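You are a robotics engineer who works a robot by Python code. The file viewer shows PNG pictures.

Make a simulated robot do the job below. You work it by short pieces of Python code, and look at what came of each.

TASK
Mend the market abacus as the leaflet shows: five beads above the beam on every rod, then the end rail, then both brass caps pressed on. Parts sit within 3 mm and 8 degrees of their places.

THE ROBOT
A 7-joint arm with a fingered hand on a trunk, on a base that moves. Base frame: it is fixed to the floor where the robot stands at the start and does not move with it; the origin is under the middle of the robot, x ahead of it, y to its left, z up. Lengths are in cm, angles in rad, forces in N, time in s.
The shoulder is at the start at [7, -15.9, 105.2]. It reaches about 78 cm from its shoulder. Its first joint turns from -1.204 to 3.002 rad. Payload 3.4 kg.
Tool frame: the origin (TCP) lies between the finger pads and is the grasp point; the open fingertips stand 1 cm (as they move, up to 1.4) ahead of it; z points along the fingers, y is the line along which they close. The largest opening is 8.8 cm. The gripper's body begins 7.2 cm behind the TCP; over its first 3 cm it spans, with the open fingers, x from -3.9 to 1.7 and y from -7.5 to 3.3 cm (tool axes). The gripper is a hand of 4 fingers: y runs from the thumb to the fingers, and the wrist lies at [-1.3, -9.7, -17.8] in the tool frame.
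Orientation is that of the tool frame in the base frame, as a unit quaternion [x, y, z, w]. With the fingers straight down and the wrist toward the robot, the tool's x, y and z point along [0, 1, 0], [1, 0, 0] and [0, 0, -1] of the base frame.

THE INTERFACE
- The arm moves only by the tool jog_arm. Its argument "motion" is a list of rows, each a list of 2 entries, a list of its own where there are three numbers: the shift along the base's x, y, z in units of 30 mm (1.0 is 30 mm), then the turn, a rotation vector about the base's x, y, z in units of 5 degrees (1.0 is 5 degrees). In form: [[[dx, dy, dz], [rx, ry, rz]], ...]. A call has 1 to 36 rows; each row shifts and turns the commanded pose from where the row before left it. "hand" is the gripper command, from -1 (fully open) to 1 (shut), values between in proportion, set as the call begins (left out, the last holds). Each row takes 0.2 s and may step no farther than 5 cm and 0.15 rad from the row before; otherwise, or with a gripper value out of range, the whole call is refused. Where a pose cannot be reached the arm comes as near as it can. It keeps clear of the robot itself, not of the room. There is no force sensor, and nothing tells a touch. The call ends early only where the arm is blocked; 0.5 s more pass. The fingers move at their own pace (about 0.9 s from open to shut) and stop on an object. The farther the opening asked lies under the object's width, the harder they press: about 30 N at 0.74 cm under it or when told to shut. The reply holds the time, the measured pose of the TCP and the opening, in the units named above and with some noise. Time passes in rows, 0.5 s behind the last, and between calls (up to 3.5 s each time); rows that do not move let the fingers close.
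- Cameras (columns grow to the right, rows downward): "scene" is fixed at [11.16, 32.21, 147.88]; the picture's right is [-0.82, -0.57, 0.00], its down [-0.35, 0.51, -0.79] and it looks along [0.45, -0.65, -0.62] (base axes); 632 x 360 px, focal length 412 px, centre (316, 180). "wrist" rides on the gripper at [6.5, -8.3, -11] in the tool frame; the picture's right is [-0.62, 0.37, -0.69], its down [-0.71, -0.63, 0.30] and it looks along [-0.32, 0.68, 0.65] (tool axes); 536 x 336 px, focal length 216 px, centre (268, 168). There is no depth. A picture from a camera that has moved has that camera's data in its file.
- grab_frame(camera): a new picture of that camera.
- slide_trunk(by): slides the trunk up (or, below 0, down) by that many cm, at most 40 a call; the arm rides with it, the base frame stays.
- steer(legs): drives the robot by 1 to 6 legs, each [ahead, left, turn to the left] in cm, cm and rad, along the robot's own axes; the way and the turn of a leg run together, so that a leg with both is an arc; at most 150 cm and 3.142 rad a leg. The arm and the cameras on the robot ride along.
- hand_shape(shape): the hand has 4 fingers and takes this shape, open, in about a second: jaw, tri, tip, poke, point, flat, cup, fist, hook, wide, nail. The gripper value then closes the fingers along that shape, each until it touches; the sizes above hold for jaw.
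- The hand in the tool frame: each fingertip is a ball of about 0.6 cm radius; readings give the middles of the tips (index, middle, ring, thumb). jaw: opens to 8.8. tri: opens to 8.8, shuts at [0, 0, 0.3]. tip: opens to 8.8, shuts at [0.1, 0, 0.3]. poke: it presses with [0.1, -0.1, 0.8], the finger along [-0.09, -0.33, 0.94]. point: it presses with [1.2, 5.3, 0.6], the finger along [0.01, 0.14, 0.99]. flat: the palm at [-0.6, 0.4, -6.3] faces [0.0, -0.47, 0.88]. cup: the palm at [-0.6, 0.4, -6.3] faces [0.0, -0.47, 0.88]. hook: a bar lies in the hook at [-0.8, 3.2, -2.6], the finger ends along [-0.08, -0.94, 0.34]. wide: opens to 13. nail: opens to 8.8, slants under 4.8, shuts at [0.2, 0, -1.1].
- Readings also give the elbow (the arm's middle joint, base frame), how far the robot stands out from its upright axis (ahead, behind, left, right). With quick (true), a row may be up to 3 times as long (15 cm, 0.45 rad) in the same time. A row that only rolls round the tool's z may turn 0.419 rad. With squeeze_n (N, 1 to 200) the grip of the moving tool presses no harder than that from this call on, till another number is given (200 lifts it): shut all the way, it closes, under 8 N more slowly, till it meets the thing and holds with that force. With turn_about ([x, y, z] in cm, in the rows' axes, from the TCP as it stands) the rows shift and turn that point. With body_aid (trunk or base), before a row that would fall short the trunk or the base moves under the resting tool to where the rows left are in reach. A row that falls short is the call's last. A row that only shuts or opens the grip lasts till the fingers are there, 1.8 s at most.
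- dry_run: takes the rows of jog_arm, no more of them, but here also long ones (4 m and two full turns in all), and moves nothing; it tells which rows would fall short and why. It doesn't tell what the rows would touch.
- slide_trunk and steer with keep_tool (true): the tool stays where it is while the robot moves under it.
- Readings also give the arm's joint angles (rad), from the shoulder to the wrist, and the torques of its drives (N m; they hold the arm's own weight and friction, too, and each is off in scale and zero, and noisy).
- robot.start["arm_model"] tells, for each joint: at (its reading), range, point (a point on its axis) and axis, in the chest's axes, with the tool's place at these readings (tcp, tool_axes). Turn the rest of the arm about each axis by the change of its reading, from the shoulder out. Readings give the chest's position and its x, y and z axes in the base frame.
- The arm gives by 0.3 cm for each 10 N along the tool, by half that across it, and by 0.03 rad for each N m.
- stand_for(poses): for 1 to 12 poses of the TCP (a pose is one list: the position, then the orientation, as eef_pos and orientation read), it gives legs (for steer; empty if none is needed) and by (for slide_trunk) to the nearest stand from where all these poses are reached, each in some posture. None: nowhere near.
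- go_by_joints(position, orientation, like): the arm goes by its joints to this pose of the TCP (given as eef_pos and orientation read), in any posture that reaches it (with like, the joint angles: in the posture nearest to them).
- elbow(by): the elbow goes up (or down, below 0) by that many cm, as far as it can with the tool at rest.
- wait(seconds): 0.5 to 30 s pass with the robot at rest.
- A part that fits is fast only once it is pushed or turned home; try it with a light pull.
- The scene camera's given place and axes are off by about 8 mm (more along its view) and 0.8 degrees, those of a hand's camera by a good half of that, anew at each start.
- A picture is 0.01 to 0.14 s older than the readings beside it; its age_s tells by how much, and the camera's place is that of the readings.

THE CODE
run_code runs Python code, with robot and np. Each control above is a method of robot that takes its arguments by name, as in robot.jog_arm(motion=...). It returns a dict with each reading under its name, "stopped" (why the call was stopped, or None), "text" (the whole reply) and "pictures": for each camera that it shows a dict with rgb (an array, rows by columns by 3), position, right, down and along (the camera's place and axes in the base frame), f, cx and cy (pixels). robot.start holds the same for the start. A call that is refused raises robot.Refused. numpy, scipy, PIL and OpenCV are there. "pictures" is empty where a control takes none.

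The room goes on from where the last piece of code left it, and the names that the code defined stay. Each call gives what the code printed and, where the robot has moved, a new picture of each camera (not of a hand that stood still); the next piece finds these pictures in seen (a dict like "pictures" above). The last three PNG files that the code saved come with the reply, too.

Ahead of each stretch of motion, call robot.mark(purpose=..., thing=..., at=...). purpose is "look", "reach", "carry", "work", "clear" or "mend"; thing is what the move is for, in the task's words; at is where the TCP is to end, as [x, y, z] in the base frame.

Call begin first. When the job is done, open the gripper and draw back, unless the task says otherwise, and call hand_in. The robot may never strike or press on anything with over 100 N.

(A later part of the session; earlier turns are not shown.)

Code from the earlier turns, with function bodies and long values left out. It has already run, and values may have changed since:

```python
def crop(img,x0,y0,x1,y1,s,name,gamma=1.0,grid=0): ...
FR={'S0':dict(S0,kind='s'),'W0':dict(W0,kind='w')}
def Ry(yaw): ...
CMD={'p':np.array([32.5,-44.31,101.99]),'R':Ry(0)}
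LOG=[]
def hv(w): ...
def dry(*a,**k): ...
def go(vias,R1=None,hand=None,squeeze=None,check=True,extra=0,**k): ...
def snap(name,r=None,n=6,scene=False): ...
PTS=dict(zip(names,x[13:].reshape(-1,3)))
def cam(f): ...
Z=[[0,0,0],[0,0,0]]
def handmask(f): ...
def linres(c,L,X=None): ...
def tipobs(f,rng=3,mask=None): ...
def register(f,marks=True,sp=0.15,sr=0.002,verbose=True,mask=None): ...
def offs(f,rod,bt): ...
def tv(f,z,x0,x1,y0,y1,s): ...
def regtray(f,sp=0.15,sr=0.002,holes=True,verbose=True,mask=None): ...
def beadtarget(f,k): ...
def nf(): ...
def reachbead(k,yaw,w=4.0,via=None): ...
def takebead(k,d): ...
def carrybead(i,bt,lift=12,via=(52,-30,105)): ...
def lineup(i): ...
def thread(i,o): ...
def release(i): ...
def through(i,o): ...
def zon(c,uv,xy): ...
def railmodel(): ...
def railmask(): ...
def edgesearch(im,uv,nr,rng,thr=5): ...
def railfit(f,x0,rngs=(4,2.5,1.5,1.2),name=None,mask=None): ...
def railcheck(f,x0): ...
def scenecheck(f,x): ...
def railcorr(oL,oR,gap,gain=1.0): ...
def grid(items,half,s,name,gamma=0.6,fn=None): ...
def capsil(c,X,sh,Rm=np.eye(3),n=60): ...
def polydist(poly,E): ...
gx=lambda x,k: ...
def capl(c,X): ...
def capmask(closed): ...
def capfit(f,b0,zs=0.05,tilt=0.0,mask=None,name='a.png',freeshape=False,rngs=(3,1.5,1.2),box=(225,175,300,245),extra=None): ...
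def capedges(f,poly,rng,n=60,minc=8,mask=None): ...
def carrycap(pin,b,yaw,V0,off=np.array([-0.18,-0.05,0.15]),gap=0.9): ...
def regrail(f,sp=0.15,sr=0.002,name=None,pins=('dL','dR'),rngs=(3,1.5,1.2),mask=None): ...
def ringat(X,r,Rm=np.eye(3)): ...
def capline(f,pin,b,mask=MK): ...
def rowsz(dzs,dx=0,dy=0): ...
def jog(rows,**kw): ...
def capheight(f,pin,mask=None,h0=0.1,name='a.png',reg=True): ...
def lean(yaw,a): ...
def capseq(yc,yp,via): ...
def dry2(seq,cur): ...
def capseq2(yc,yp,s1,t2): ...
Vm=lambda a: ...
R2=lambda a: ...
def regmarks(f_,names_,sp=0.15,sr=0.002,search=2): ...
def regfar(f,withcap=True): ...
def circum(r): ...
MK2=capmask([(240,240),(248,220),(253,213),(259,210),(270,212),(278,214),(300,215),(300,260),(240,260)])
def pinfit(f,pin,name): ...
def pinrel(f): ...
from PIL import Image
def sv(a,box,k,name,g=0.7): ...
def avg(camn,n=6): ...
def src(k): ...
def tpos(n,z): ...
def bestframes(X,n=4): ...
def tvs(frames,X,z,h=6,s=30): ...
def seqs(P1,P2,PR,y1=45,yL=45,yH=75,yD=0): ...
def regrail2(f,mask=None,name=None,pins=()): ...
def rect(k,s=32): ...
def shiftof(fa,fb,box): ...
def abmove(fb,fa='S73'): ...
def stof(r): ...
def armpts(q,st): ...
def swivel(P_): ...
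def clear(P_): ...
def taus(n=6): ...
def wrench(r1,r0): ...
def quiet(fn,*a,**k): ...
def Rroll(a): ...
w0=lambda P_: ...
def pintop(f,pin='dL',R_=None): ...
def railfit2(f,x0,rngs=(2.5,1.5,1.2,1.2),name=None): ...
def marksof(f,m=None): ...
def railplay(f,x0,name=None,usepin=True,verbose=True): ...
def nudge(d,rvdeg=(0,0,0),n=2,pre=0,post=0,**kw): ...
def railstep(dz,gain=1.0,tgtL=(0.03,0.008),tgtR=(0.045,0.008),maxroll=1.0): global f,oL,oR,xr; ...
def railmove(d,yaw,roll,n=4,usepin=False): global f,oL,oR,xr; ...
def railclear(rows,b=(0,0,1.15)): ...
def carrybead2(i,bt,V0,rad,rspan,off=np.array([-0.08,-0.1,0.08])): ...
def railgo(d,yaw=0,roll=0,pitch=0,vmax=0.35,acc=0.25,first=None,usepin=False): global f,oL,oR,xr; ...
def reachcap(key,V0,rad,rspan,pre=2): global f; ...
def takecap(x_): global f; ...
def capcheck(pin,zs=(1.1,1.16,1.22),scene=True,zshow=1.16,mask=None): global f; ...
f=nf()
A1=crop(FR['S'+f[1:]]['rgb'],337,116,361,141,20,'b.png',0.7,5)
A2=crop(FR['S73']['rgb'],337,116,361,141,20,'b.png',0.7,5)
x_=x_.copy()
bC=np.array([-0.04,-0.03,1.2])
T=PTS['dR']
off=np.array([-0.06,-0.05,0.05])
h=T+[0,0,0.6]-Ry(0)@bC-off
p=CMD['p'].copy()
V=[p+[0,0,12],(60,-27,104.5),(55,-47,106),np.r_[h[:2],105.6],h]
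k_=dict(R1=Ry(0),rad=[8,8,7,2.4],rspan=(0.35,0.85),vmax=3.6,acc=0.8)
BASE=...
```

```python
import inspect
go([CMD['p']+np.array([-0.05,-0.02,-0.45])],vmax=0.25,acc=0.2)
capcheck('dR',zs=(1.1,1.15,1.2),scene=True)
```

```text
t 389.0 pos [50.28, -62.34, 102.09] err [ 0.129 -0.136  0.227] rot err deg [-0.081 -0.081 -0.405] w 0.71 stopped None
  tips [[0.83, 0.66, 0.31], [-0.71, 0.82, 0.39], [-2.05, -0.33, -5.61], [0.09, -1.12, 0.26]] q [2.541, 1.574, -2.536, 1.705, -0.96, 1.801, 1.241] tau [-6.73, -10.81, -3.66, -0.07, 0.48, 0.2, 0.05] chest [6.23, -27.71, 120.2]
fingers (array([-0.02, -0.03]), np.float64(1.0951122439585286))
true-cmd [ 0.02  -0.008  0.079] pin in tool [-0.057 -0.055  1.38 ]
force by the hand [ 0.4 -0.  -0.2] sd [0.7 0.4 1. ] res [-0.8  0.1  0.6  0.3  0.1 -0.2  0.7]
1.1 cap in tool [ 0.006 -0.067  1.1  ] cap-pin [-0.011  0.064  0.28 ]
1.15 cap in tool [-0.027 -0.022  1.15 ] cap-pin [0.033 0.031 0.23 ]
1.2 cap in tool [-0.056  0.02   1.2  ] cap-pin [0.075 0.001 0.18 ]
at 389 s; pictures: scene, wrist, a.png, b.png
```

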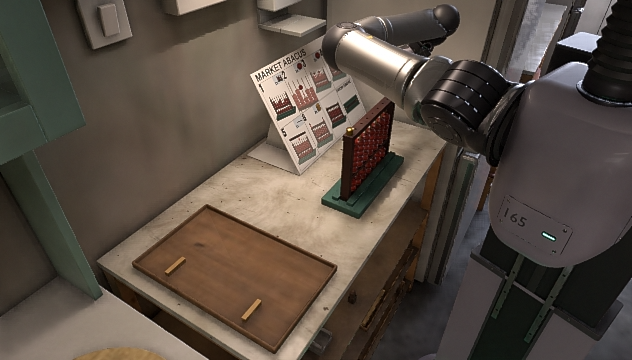

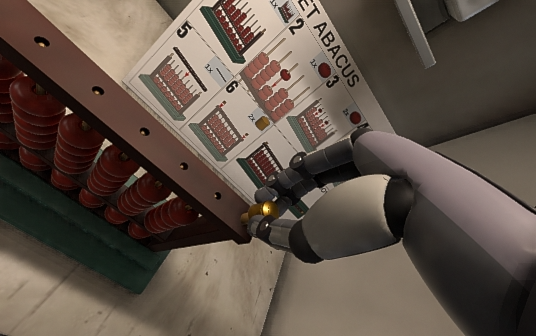

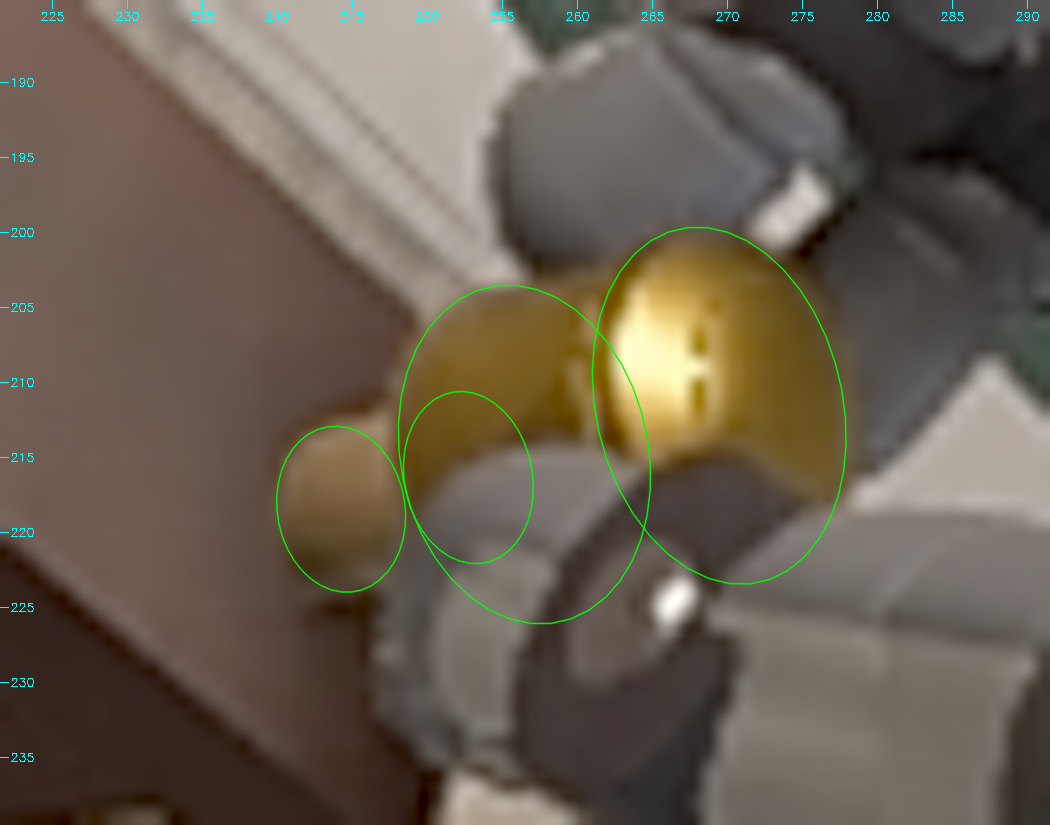

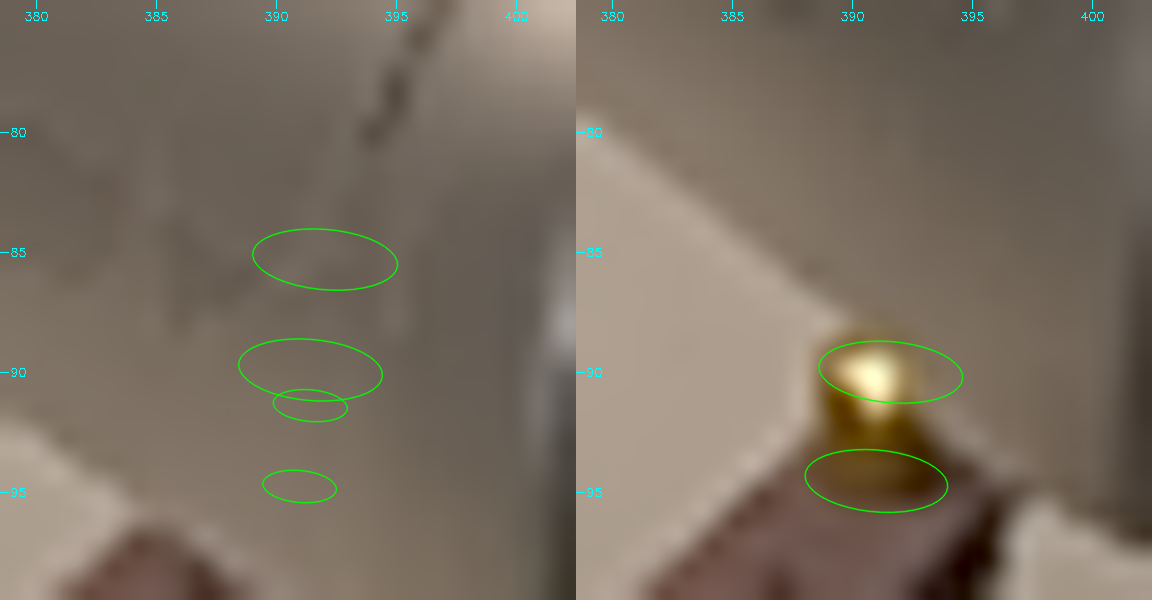

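```python
go([CMD['p']+np.array([-0.03,-0.03,-0.12]),CMD['p']+np.array([-0.03,-0.03,-0.57])],vmax=0.18,acc=0.12,rad=0.02)
capcheck('dR',zs=(1.1,1.15,1.2),scene=False)
```

```text
t 390.4 pos [50.28, -62.34, 101.38] err [ 0.159 -0.106  0.087] rot err deg [-0.081 -0.081 -0.405] w 0.83 stopped None
  tips [[0.61, 0.76, 0.26], [-0.7, 0.93, 0.28], [-2.05, -0.33, -5.61], [0.09, -1.12, 0.26]] q [2.546, 1.58, -2.524, 1.702, -0.955, 1.787, 1.232] tau [-6.35, -10.76, -3.46, -0.17, 0.31, 0.14, 0.0] chest [6.25, -27.72, 120.2]
fingers (array([-0.16 , -0.039]), np.float64(1.1094552369493074))
true-cmd [ 0.138 -0.139 -0.198] pin in tool [ 0.099 -0.147  0.532]
force by the hand [ 0.  -0.1 -1.2] sd [0.7 0.4 1. ] res [-0.6 -0.5  0.4 -0.2 -0.2 -0.  -0.2]
1.1 cap in tool [-0.002 -0.066  1.1  ] cap-pin [ 0.08  -0.104 -0.568]
1.15 cap in tool [-0.031 -0.023  1.15 ] cap-pin [ 0.122 -0.133 -0.618]
1.2 cap in tool [-0.06   0.018  1.2  ] cap-pin [ 0.162 -0.163 -0.668]
at 390 s; pictures: scene, wrist, a.png
```

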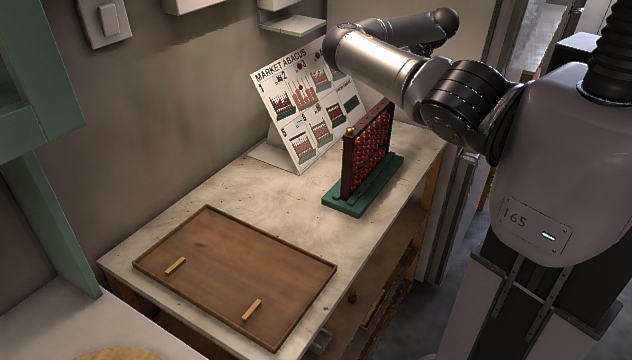

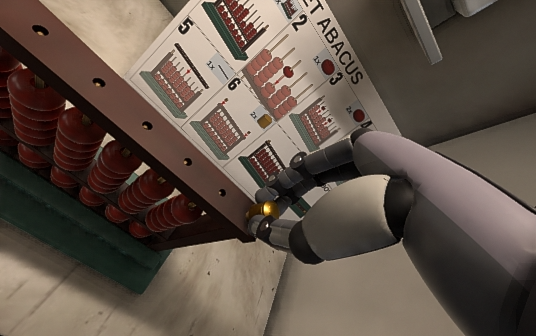

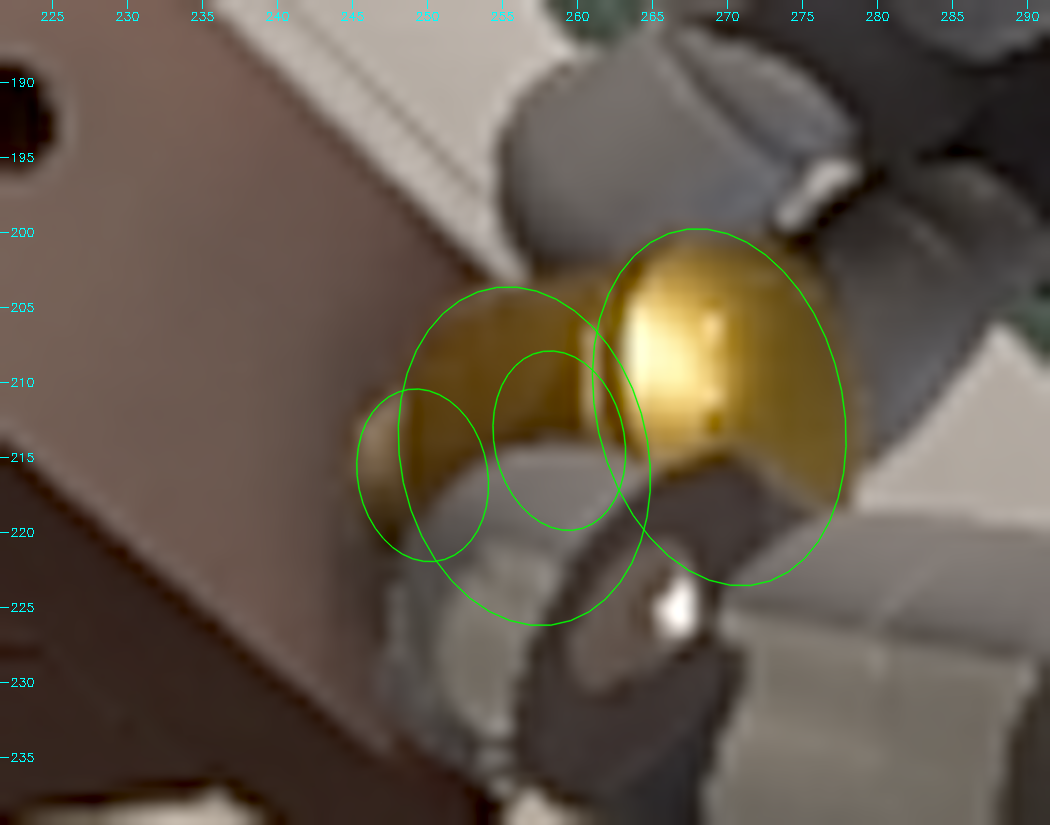

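```python
robot.mark(purpose='work',thing='brass cap',at=[float(v) for v in (CMD['p']+[0,0,-1.52]).round(2)])
jog(rowsz([-0.2,-0.3,-0.35,-0.32,-0.22,-0.13])+[Z],hand=1,squeeze_n=15)
f=nf();quiet(snap,f,n=8);wrench(LOG[-1],BASE);quiet(regrail2,f);capheight(f,'dR',MK2,reg=False)
```

```text
t 392.0 pos [50.3, -62.42, 100.56] err [ 0.179 -0.186  0.787] rot err deg [-0.486 -0.162 -0.324] w 0.72 stopped None
  tips [[0.82, 0.68, 0.25], [-0.7, 0.93, 0.28], [-2.05, -0.33, -5.61], [0.15, -1.1, 0.15]] q [2.553, 1.583, -2.505, 1.698, -0.946, 1.765, 1.213] tau [-2.79, -6.19, -1.03, 0.82, -1.4, -0.29, -0.07] chest [6.17, -27.49, 120.09]
force by the hand [ -4.6   1.2 -11.1] sd [0.7 0.4 1. ] res [ 0.4 -0.4 -0.6 -1.  -0.4 -0.1  0. ]
cap over rail [-0.014 -0.041  0.122] n 46 rms 2.46
at 392 s; pictures: scene, wrist, a.png
```

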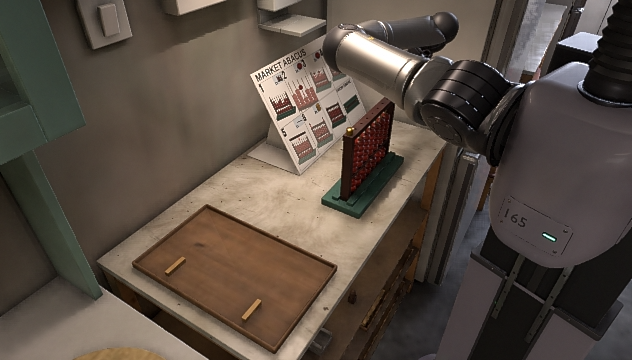

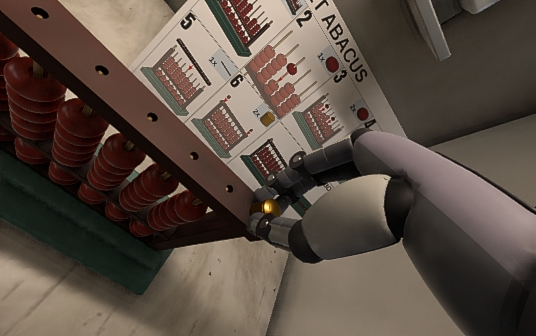

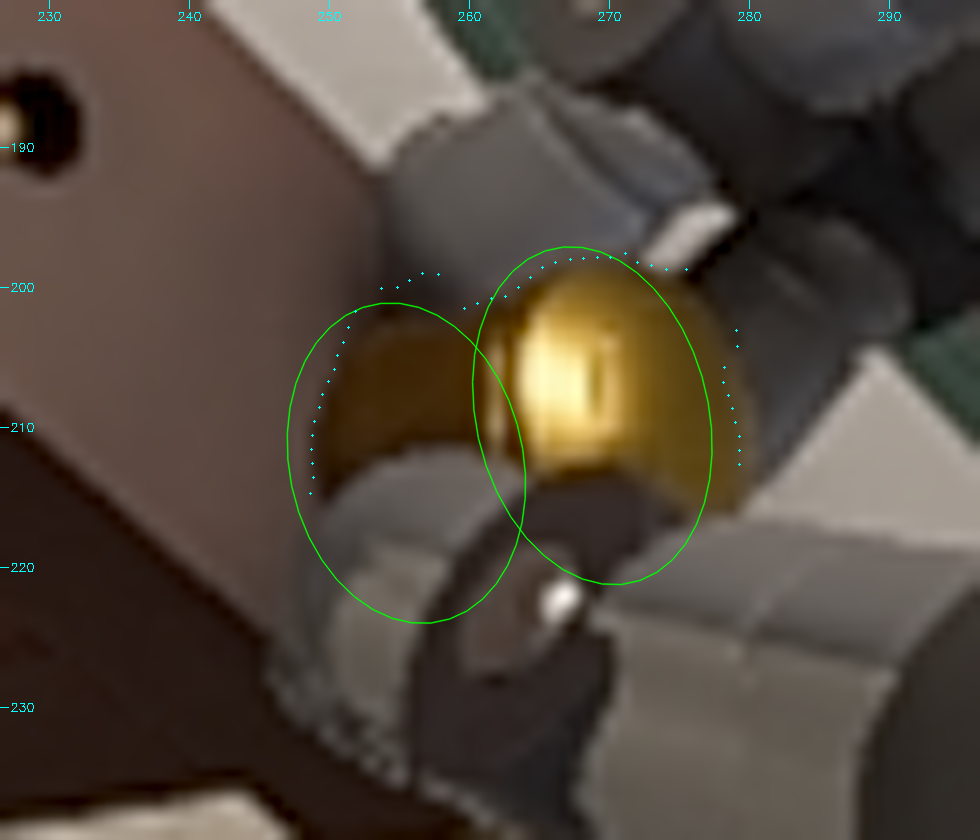

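```python
ks=[k for k in FR.keys() if k.startswith('W')]
print(ks[-25:], f)
for r in LOG[-16:]:
    try:
        print(round(r['time'],1) if 'time' in r else list(r.keys())[:3], np.round(r['eef_pos'],2), end=' ')
        wrench(r,BASE)
    except Exception as e:
        print('err',e)
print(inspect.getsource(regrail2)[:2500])
```

```text
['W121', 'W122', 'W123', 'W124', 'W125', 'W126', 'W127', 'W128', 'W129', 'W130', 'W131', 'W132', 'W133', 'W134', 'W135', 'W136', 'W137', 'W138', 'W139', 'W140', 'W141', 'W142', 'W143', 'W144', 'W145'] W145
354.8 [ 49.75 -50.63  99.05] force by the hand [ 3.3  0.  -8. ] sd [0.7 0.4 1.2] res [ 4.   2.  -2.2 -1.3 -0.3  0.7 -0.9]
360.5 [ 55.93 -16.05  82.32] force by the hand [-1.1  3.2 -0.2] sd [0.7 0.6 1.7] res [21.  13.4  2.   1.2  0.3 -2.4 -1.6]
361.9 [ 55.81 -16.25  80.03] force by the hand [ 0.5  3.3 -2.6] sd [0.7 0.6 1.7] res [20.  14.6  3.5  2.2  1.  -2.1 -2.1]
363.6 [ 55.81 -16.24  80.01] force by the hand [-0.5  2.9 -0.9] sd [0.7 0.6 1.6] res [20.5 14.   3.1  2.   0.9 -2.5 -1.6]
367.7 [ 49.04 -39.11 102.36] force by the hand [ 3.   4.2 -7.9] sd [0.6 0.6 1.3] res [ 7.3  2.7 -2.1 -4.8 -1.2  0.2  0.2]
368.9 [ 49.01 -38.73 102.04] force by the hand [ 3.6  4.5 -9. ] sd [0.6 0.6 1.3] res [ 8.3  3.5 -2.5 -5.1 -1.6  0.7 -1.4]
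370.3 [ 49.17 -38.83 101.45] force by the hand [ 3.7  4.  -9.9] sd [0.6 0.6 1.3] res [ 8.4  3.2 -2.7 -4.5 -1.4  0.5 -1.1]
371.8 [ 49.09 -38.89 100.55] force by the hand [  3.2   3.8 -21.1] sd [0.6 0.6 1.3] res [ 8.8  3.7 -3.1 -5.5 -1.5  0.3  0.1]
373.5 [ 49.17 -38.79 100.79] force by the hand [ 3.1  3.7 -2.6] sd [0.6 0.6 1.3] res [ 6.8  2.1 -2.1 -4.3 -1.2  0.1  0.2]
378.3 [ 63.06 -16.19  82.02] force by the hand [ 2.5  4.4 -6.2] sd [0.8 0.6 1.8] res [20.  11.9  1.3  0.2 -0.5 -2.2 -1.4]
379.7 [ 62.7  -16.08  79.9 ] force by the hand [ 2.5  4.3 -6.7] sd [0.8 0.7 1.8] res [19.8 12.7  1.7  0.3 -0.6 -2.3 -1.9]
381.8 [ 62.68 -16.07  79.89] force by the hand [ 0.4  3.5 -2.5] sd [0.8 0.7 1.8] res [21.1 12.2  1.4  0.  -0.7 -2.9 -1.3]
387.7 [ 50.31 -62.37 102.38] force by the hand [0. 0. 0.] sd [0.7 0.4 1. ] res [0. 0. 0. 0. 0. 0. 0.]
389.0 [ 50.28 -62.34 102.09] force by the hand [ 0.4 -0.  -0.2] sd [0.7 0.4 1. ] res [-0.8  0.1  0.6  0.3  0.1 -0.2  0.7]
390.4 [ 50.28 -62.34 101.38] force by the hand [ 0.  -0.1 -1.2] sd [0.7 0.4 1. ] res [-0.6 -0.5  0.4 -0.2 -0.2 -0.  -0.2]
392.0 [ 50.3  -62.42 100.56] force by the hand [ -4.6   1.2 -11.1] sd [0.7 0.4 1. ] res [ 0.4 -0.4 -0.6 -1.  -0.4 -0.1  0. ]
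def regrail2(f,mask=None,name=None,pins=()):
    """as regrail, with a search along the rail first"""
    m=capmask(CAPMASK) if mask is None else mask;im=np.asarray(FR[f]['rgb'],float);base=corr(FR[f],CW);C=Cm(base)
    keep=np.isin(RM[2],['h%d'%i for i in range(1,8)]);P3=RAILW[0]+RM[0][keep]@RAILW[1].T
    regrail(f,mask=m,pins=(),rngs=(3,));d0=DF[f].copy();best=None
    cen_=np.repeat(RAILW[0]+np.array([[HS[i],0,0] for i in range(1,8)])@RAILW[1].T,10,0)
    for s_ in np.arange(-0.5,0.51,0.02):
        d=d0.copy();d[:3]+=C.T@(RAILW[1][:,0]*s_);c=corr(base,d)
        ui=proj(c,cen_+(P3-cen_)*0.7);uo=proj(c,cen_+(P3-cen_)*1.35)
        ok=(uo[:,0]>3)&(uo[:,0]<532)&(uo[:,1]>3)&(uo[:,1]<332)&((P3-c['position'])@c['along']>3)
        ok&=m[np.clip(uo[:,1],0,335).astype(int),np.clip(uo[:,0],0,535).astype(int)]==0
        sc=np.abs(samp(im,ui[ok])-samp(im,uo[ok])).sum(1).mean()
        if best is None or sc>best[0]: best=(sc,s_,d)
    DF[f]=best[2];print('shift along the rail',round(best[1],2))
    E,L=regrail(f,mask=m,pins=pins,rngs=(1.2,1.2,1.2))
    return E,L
at 392 s; pictures: none, as the robot has not moved
```

```python
for k in ks[-12:]:
    print(k,np.round(FR[k]['position'],2), FR[k].get('t',None))
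fr=f
quiet(regrail2,fr)
for k,pin in (('W140','dL'),):
    pass
print(PTS.keys())
```

```text
W134 [ 38.53 -39.22 113.52] None
W135 [ 38.42 -38.9  113.12] None
W136 [ 38.44 -38.96 112.51] None
W137 [ 38.34 -38.93 111.37] None
W138 [ 38.51 -38.94 112.06] None
W139 [ 52.53 -16.22  93.13] None
W140 [ 52.19 -16.08  90.91] None
W141 [ 52.18 -16.08  90.9 ] None
W142 [ 42.08 -55.56 113.44] None
W143 [ 42.15 -55.59 113.14] None
W144 [ 42.02 -55.67 112.43] None
W145 [ 42.03 -55.6  111.39] None
dict_keys(['bA', 'bB', 'dL', 'h8', 'leafTL', 'r1', 'r2', 'r3', 't1', 't2', 't3', 't4', 't5', 't6', 't7', 't8', 't9', 'h0', 'h1', 'h2', 'h3', 'h4', 'h5', 'h6', 'h7', 'bC', 'bD', 'bE', 'bF', 'bG', 'bH', 't10', 't11', 't12', 't13', 't14', 't15', 't16', 't17', 't18', 't19', 't20', 't21', 'r4', 'r5', 'r6', 'r7', 'dR'])
at 392 s; pictures: none, as the robot has not moved
```

```python
ims=[]
for k,pin in (('W137','dL'),('W138','dL'),('W145','dR')):
    x=capheight(k,pin,MK2,reg=False,name='c.png')
    ims.append(np.asarray(Image.open('c.png').convert('RGB').resize((700,600))))
Image.fromarray(np.hstack(ims)).save('c.png')
print(cam('W137')['position'],cam('W138')['position'],cam('W145')['position'])
```

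```text
cap over rail [ 0.001  0.076 -0.003] n 37 rms 1.97
cap over rail [-0.     0.002  0.07 ] n 35 rms 2.21
cap over rail [0.005 0.003 0.021] n 43 rms 2.3
[ 38.532 -38.775 110.401] [ 38.611 -38.782 110.987] [ 42.198 -55.58  110.371]
at 392 s; pictures: none, as the robot has not moved
```

```python
import os
print(os.getcwd(), os.path.abspath('c.png'))
Image.open('c.png').save('d.png')
```

```text
/workdir/runs/start0 /workdir/runs/start0/c.png
at 392 s; pictures: none, as the robot has not moved
```

View /workdir/runs/start0/c.png

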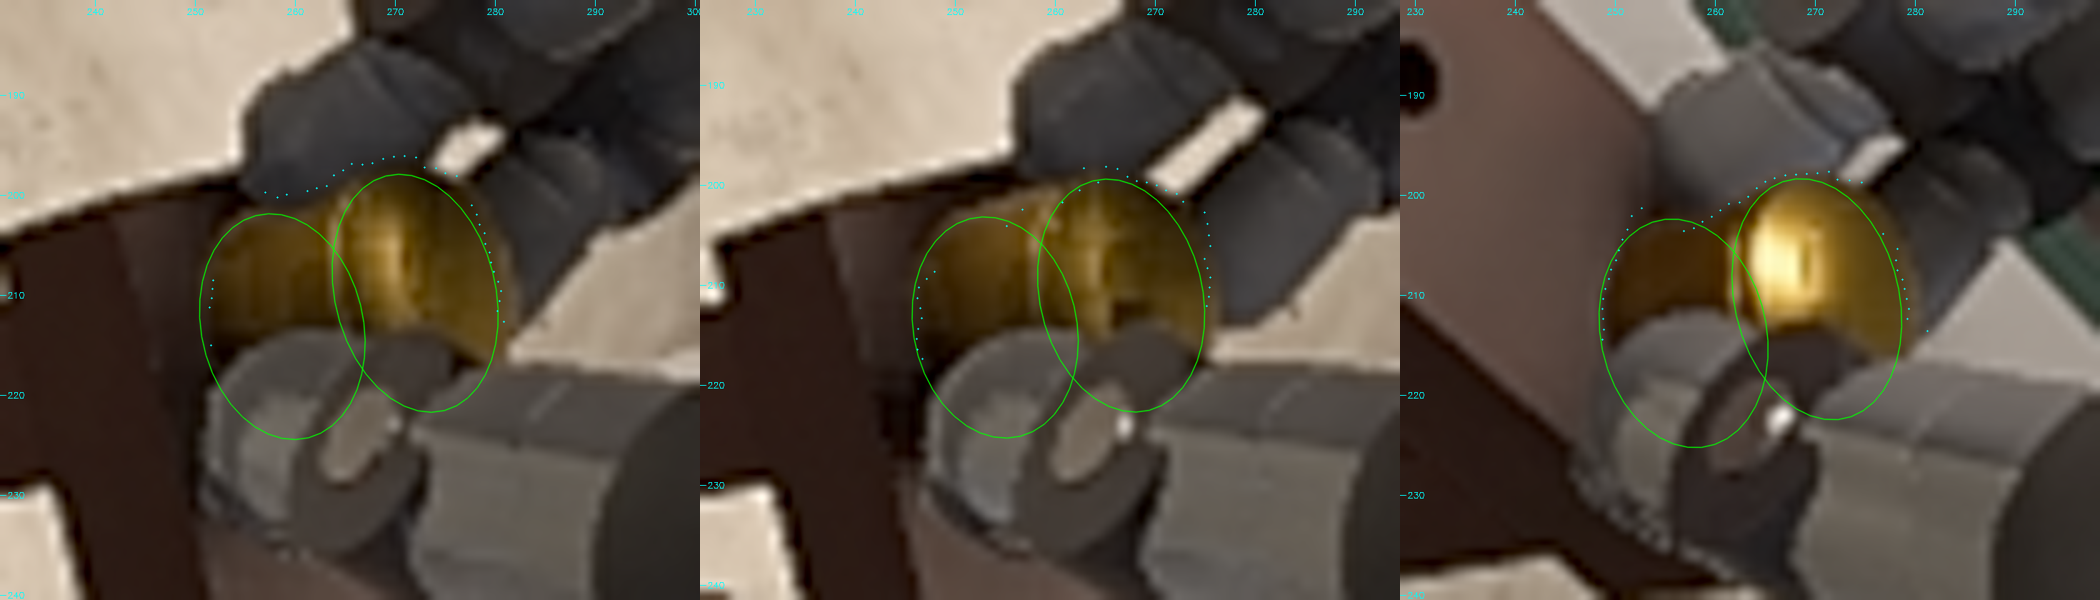

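```python
jog(rowsz([0.3,0.3,0.25,0.2,0.15]),hand=1,squeeze_n=2)
f=nf();quiet(snap,f,n=10);wrench(LOG[-1],BASE);quiet(regrail2,f);quiet(regrail2,f);capheight(f,'dR',MK2,reg=False);print(cam(f)['position'])
```

```text
t 393.7 pos [50.28, -62.17, 100.89] err [ 0.159  0.064 -0.083] rot err deg [-0.081  0.081 -0.405] w 0.76 stopped None
  tips [[0.79, 0.88, 0.39], [-0.74, 0.83, 0.41], [-2.08, -0.49, -5.11], [0.11, -1.37, 0.32]] q [2.541, 1.578, -2.505, 1.705, -0.956, 1.777, 1.22] tau [-8.78, -11.48, -4.72, 0.15, 0.53, 0.42, 0.1] chest [6.31, -27.85, 120.23]
force by the hand [-1.2  0.7  4.3] sd [0.7 0.4 1. ] res [-2.   0.3  1.  -0.3 -0.  -0.3  1. ]
cap over rail [-0.002 -0.     0.053] n 44 rms 1.68
[ 42.282 -55.488 110.862]
at 394 s; pictures: scene, wrist, a.png
```

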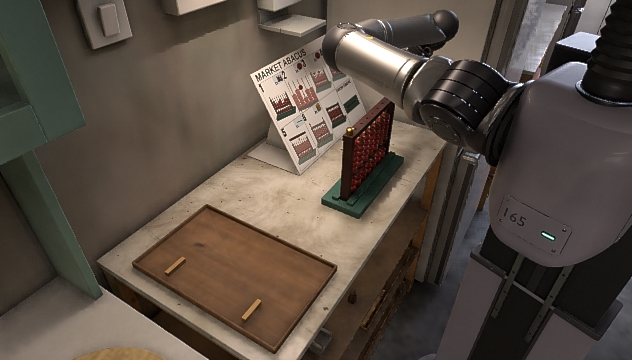

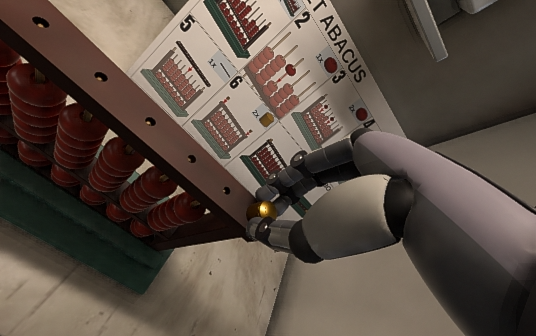

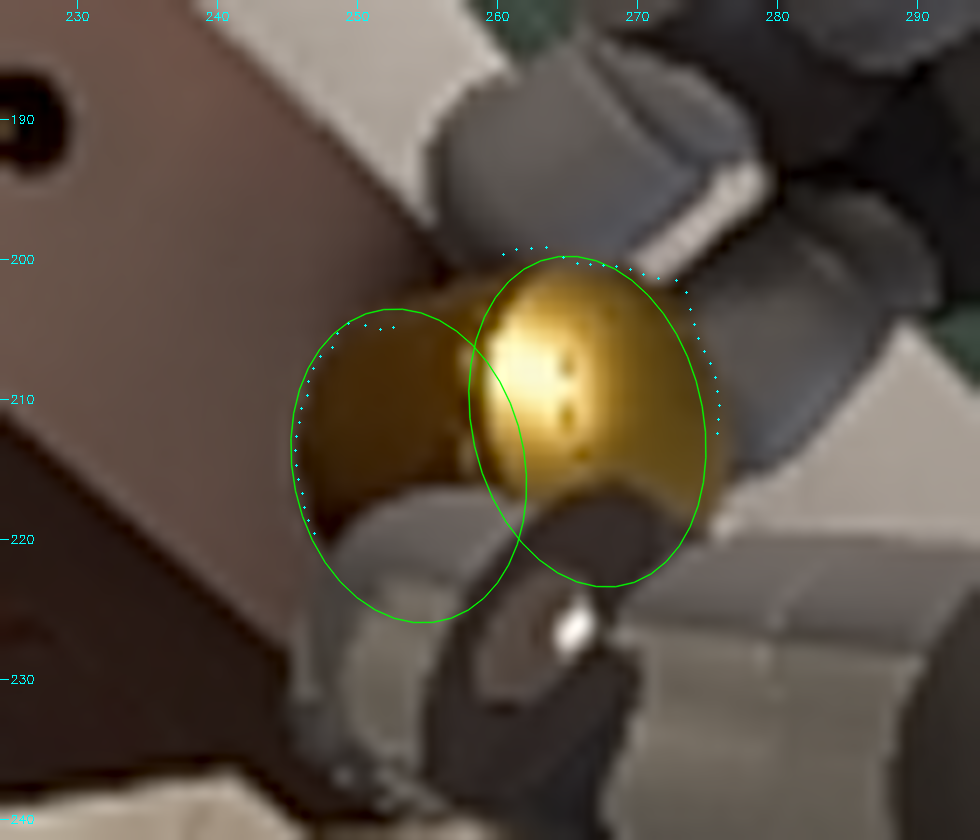

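```python
def mk(dx,dy,ups):
    rows=[Z]+rowsz([0.6,1.0,1.5,2.0])
    w=np.array([0.15,0.27,0.3,0.2,0.08])
    for wi,u in zip(w,ups):
        rows.append([[dx*wi/3,dy*wi/3,u/3],[0,0,0]])
    return rows
for dx,dy,ups in ((-4,7,[2,1.5,1,0.5,0.1]),(-2,8,[2,1.5,1,0.5,0.1]),(0,8,[2,1.5,1,0.5,0.1]),(-6,0,[2,1.5,1,0.5,0.1]),(-6,10,[1.8,1.2,0.6,0.3,0.1]),(0,0,[2,1.8,1.5,1,0.4])):
    print(dx,dy,robot.dry_run(motion=mk(dx,dy,ups))['text'][:400]);print()
```

```text
-4 7 every row is in reach
fingertips at the last pose, as now bent (base frame): [[47.2, -54.6, 111.0], [47.2, -56.0, 110.9], [45.8, -57.4, 116.4], [44.9, -55.2, 111.0]]

-2 8 every row is in reach
fingertips at the last pose, as now bent (base frame): [[49.2, -53.6, 111.0], [49.2, -55.0, 110.9], [47.8, -56.4, 116.4], [46.9, -54.2, 111.0]]

0 8 every row is in reach
fingertips at the last pose, as now bent (base frame): [[51.2, -53.6, 111.0], [51.2, -55.0, 110.9], [49.8, -56.4, 116.4], [48.9, -54.2, 111.0]]

-6 0 every row is in reach
fingertips at the last pose, as now bent (base frame): [[45.2, -61.6, 111.0], [45.2, -63.0, 110.9], [43.8, -64.4, 116.4], [42.9, -62.2, 111.0]]

-6 10 every row is in reach
fingertips at the last pose, as now bent (base frame): [[45.2, -51.6, 109.9], [45.2, -53.0, 109.8], [43.8, -54.4, 115.3], [42.9, -52.2, 109.9]]

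0 0 every row is in reach
fingertips at the last pose, as now bent (base frame): [[51.2, -61.6, 112.6], [51.2, -63.0, 112.5], [49.8, -64.4, 118.0], [48.9, -62.2, 112.6]]
at 394 s; pictures: scene, wrist
```

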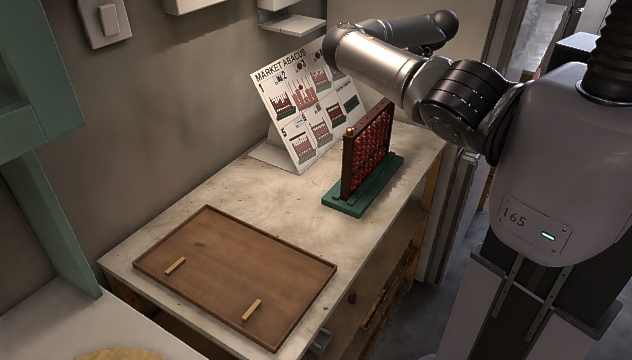

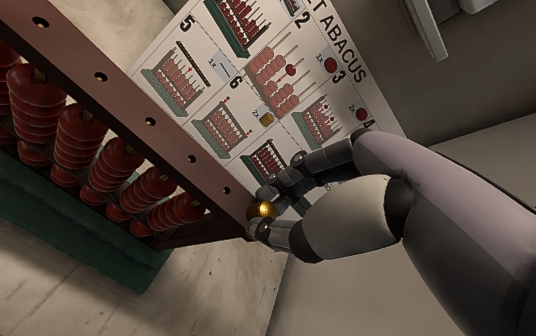

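```python
rows=mk(-4,7,[2.2,1.8,1.2,0.6,0.2])
assert robot.dry_run(motion=rows)['text'].startswith('every')
end=CMD['p']+3*np.sum([q[0] for q in rows],0)
robot.mark(purpose='clear',thing='brass cap',at=[float(v) for v in end.round(2)])
jog(rows,hand=-1,squeeze_n=200)
f=nf();quiet(snap,f,scene=True,n=12)
S='S'+f[1:]
try:
    abmove(S)
except Exception as e:
    print('abmove',e)
A=np.asarray(FR[S]['rgb']).astype(np.uint8)
im=Image.fromarray(A[70:230,300:430]).resize((130*7,160*7),Image.BICUBIC)
im=Image.fromarray((255*(np.asarray(im)/255.)**0.7).astype(np.uint8));im.save('a.png')
Wm=np.asarray(FR[f]['rgb']).astype(np.uint8)
im=Image.fromarray(Wm).resize((536*3,336*3),Image.BICUBIC)
im=Image.fromarray((255*(np.asarray(im)/255.)**0.65).astype(np.uint8));im.save('b.png')
print(f)
```

```text
t 401.2 pos [46.34, -55.18, 112.26] err [0.219 0.054 0.187] rot err deg [-0.567  0.405 -0.405] w 8.16 stopped None
  tips [[0.68, 4.69, 0.32], [-0.7, 4.92, 0.45], [-2.1, -0.59, -4.72], [0.09, -5.03, 0.08]] q [2.309, 1.342, -2.538, 2.025, -1.223, 2.023, 1.164] tau [-4.56, -6.92, -3.61, -1.03, 0.34, 0.32, 0.04] chest [6.17, -27.68, 120.24]
abacus shift px {'Lcap': [0.0, -0.01], 'Rtop': [-0.17, 0.03], 'baseL': [0.03, 0.01], 'baseR': [0.05, 0.04]}
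W147
at 401 s; pictures: scene, wrist, a.png, b.png
```

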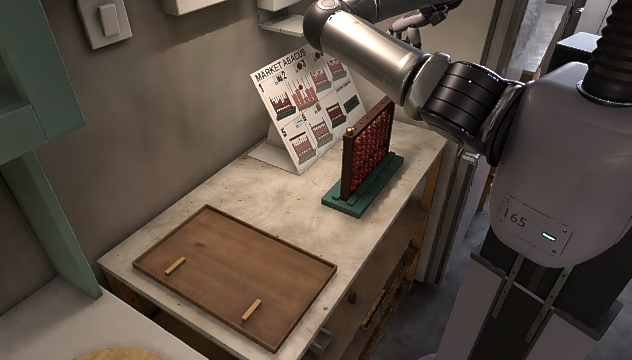

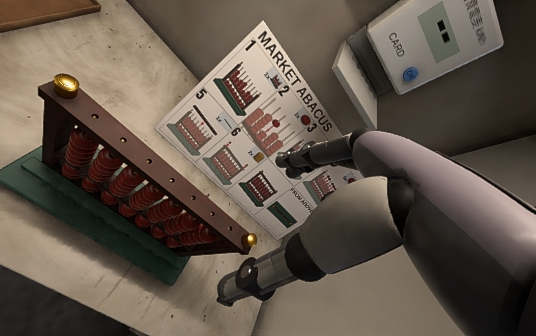

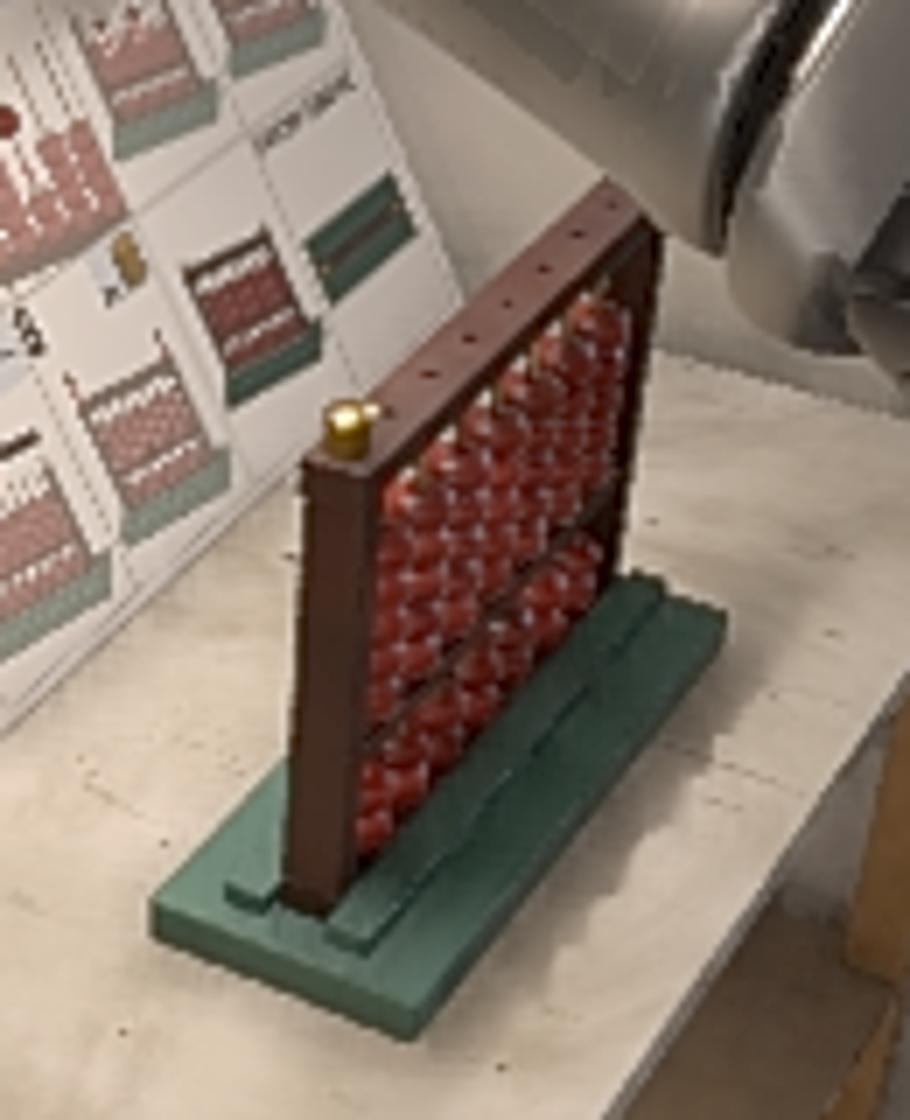

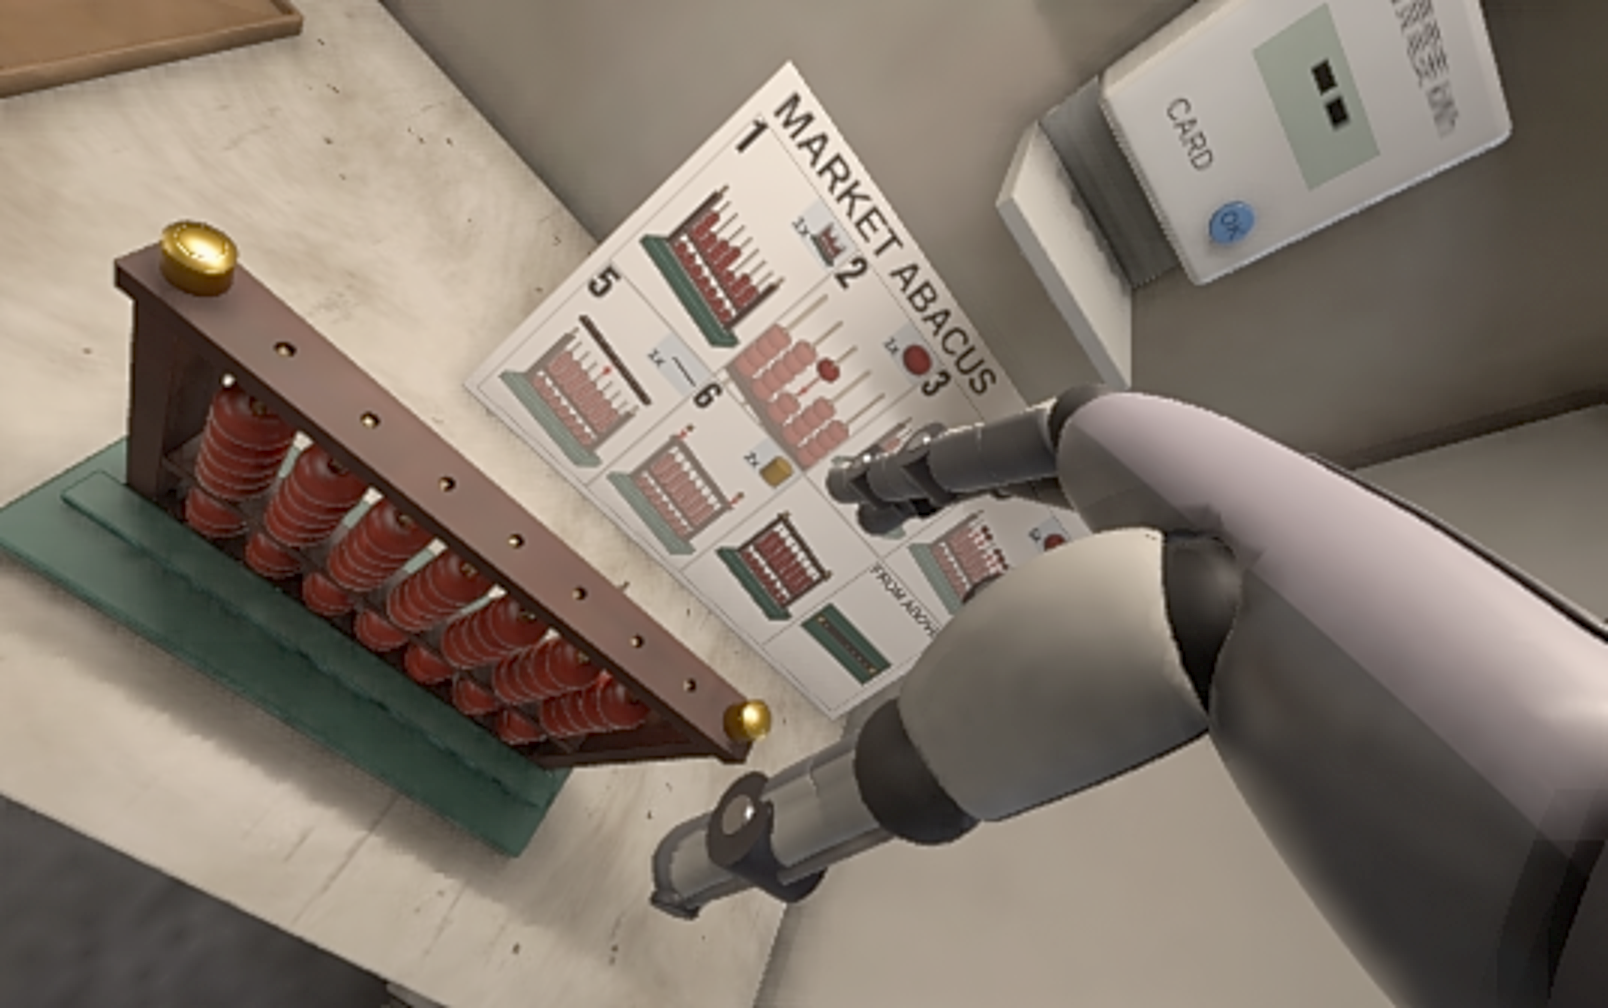

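```python
quiet(regrail2,f)
for pin in ('dL','dR'):
    capheight(f,pin,None,reg=False,name='c.png')
Wm=np.asarray(FR[f]['rgb']).astype(np.uint8)
im=Image.fromarray(Wm[65:265,30:270]).resize((240*6,200*6),Image.BICUBIC)
im=Image.fromarray((255*(np.asarray(im)/255.)**0.55).astype(np.uint8));im.save('final.png')
```

```text
cap over rail [-0.01   0.001  0.124] n 81 rms 1.39
cap over rail [0.004 0.003 0.062] n 48 rms 1.88
at 401 s; pictures: c.png, b.png, final.png
```

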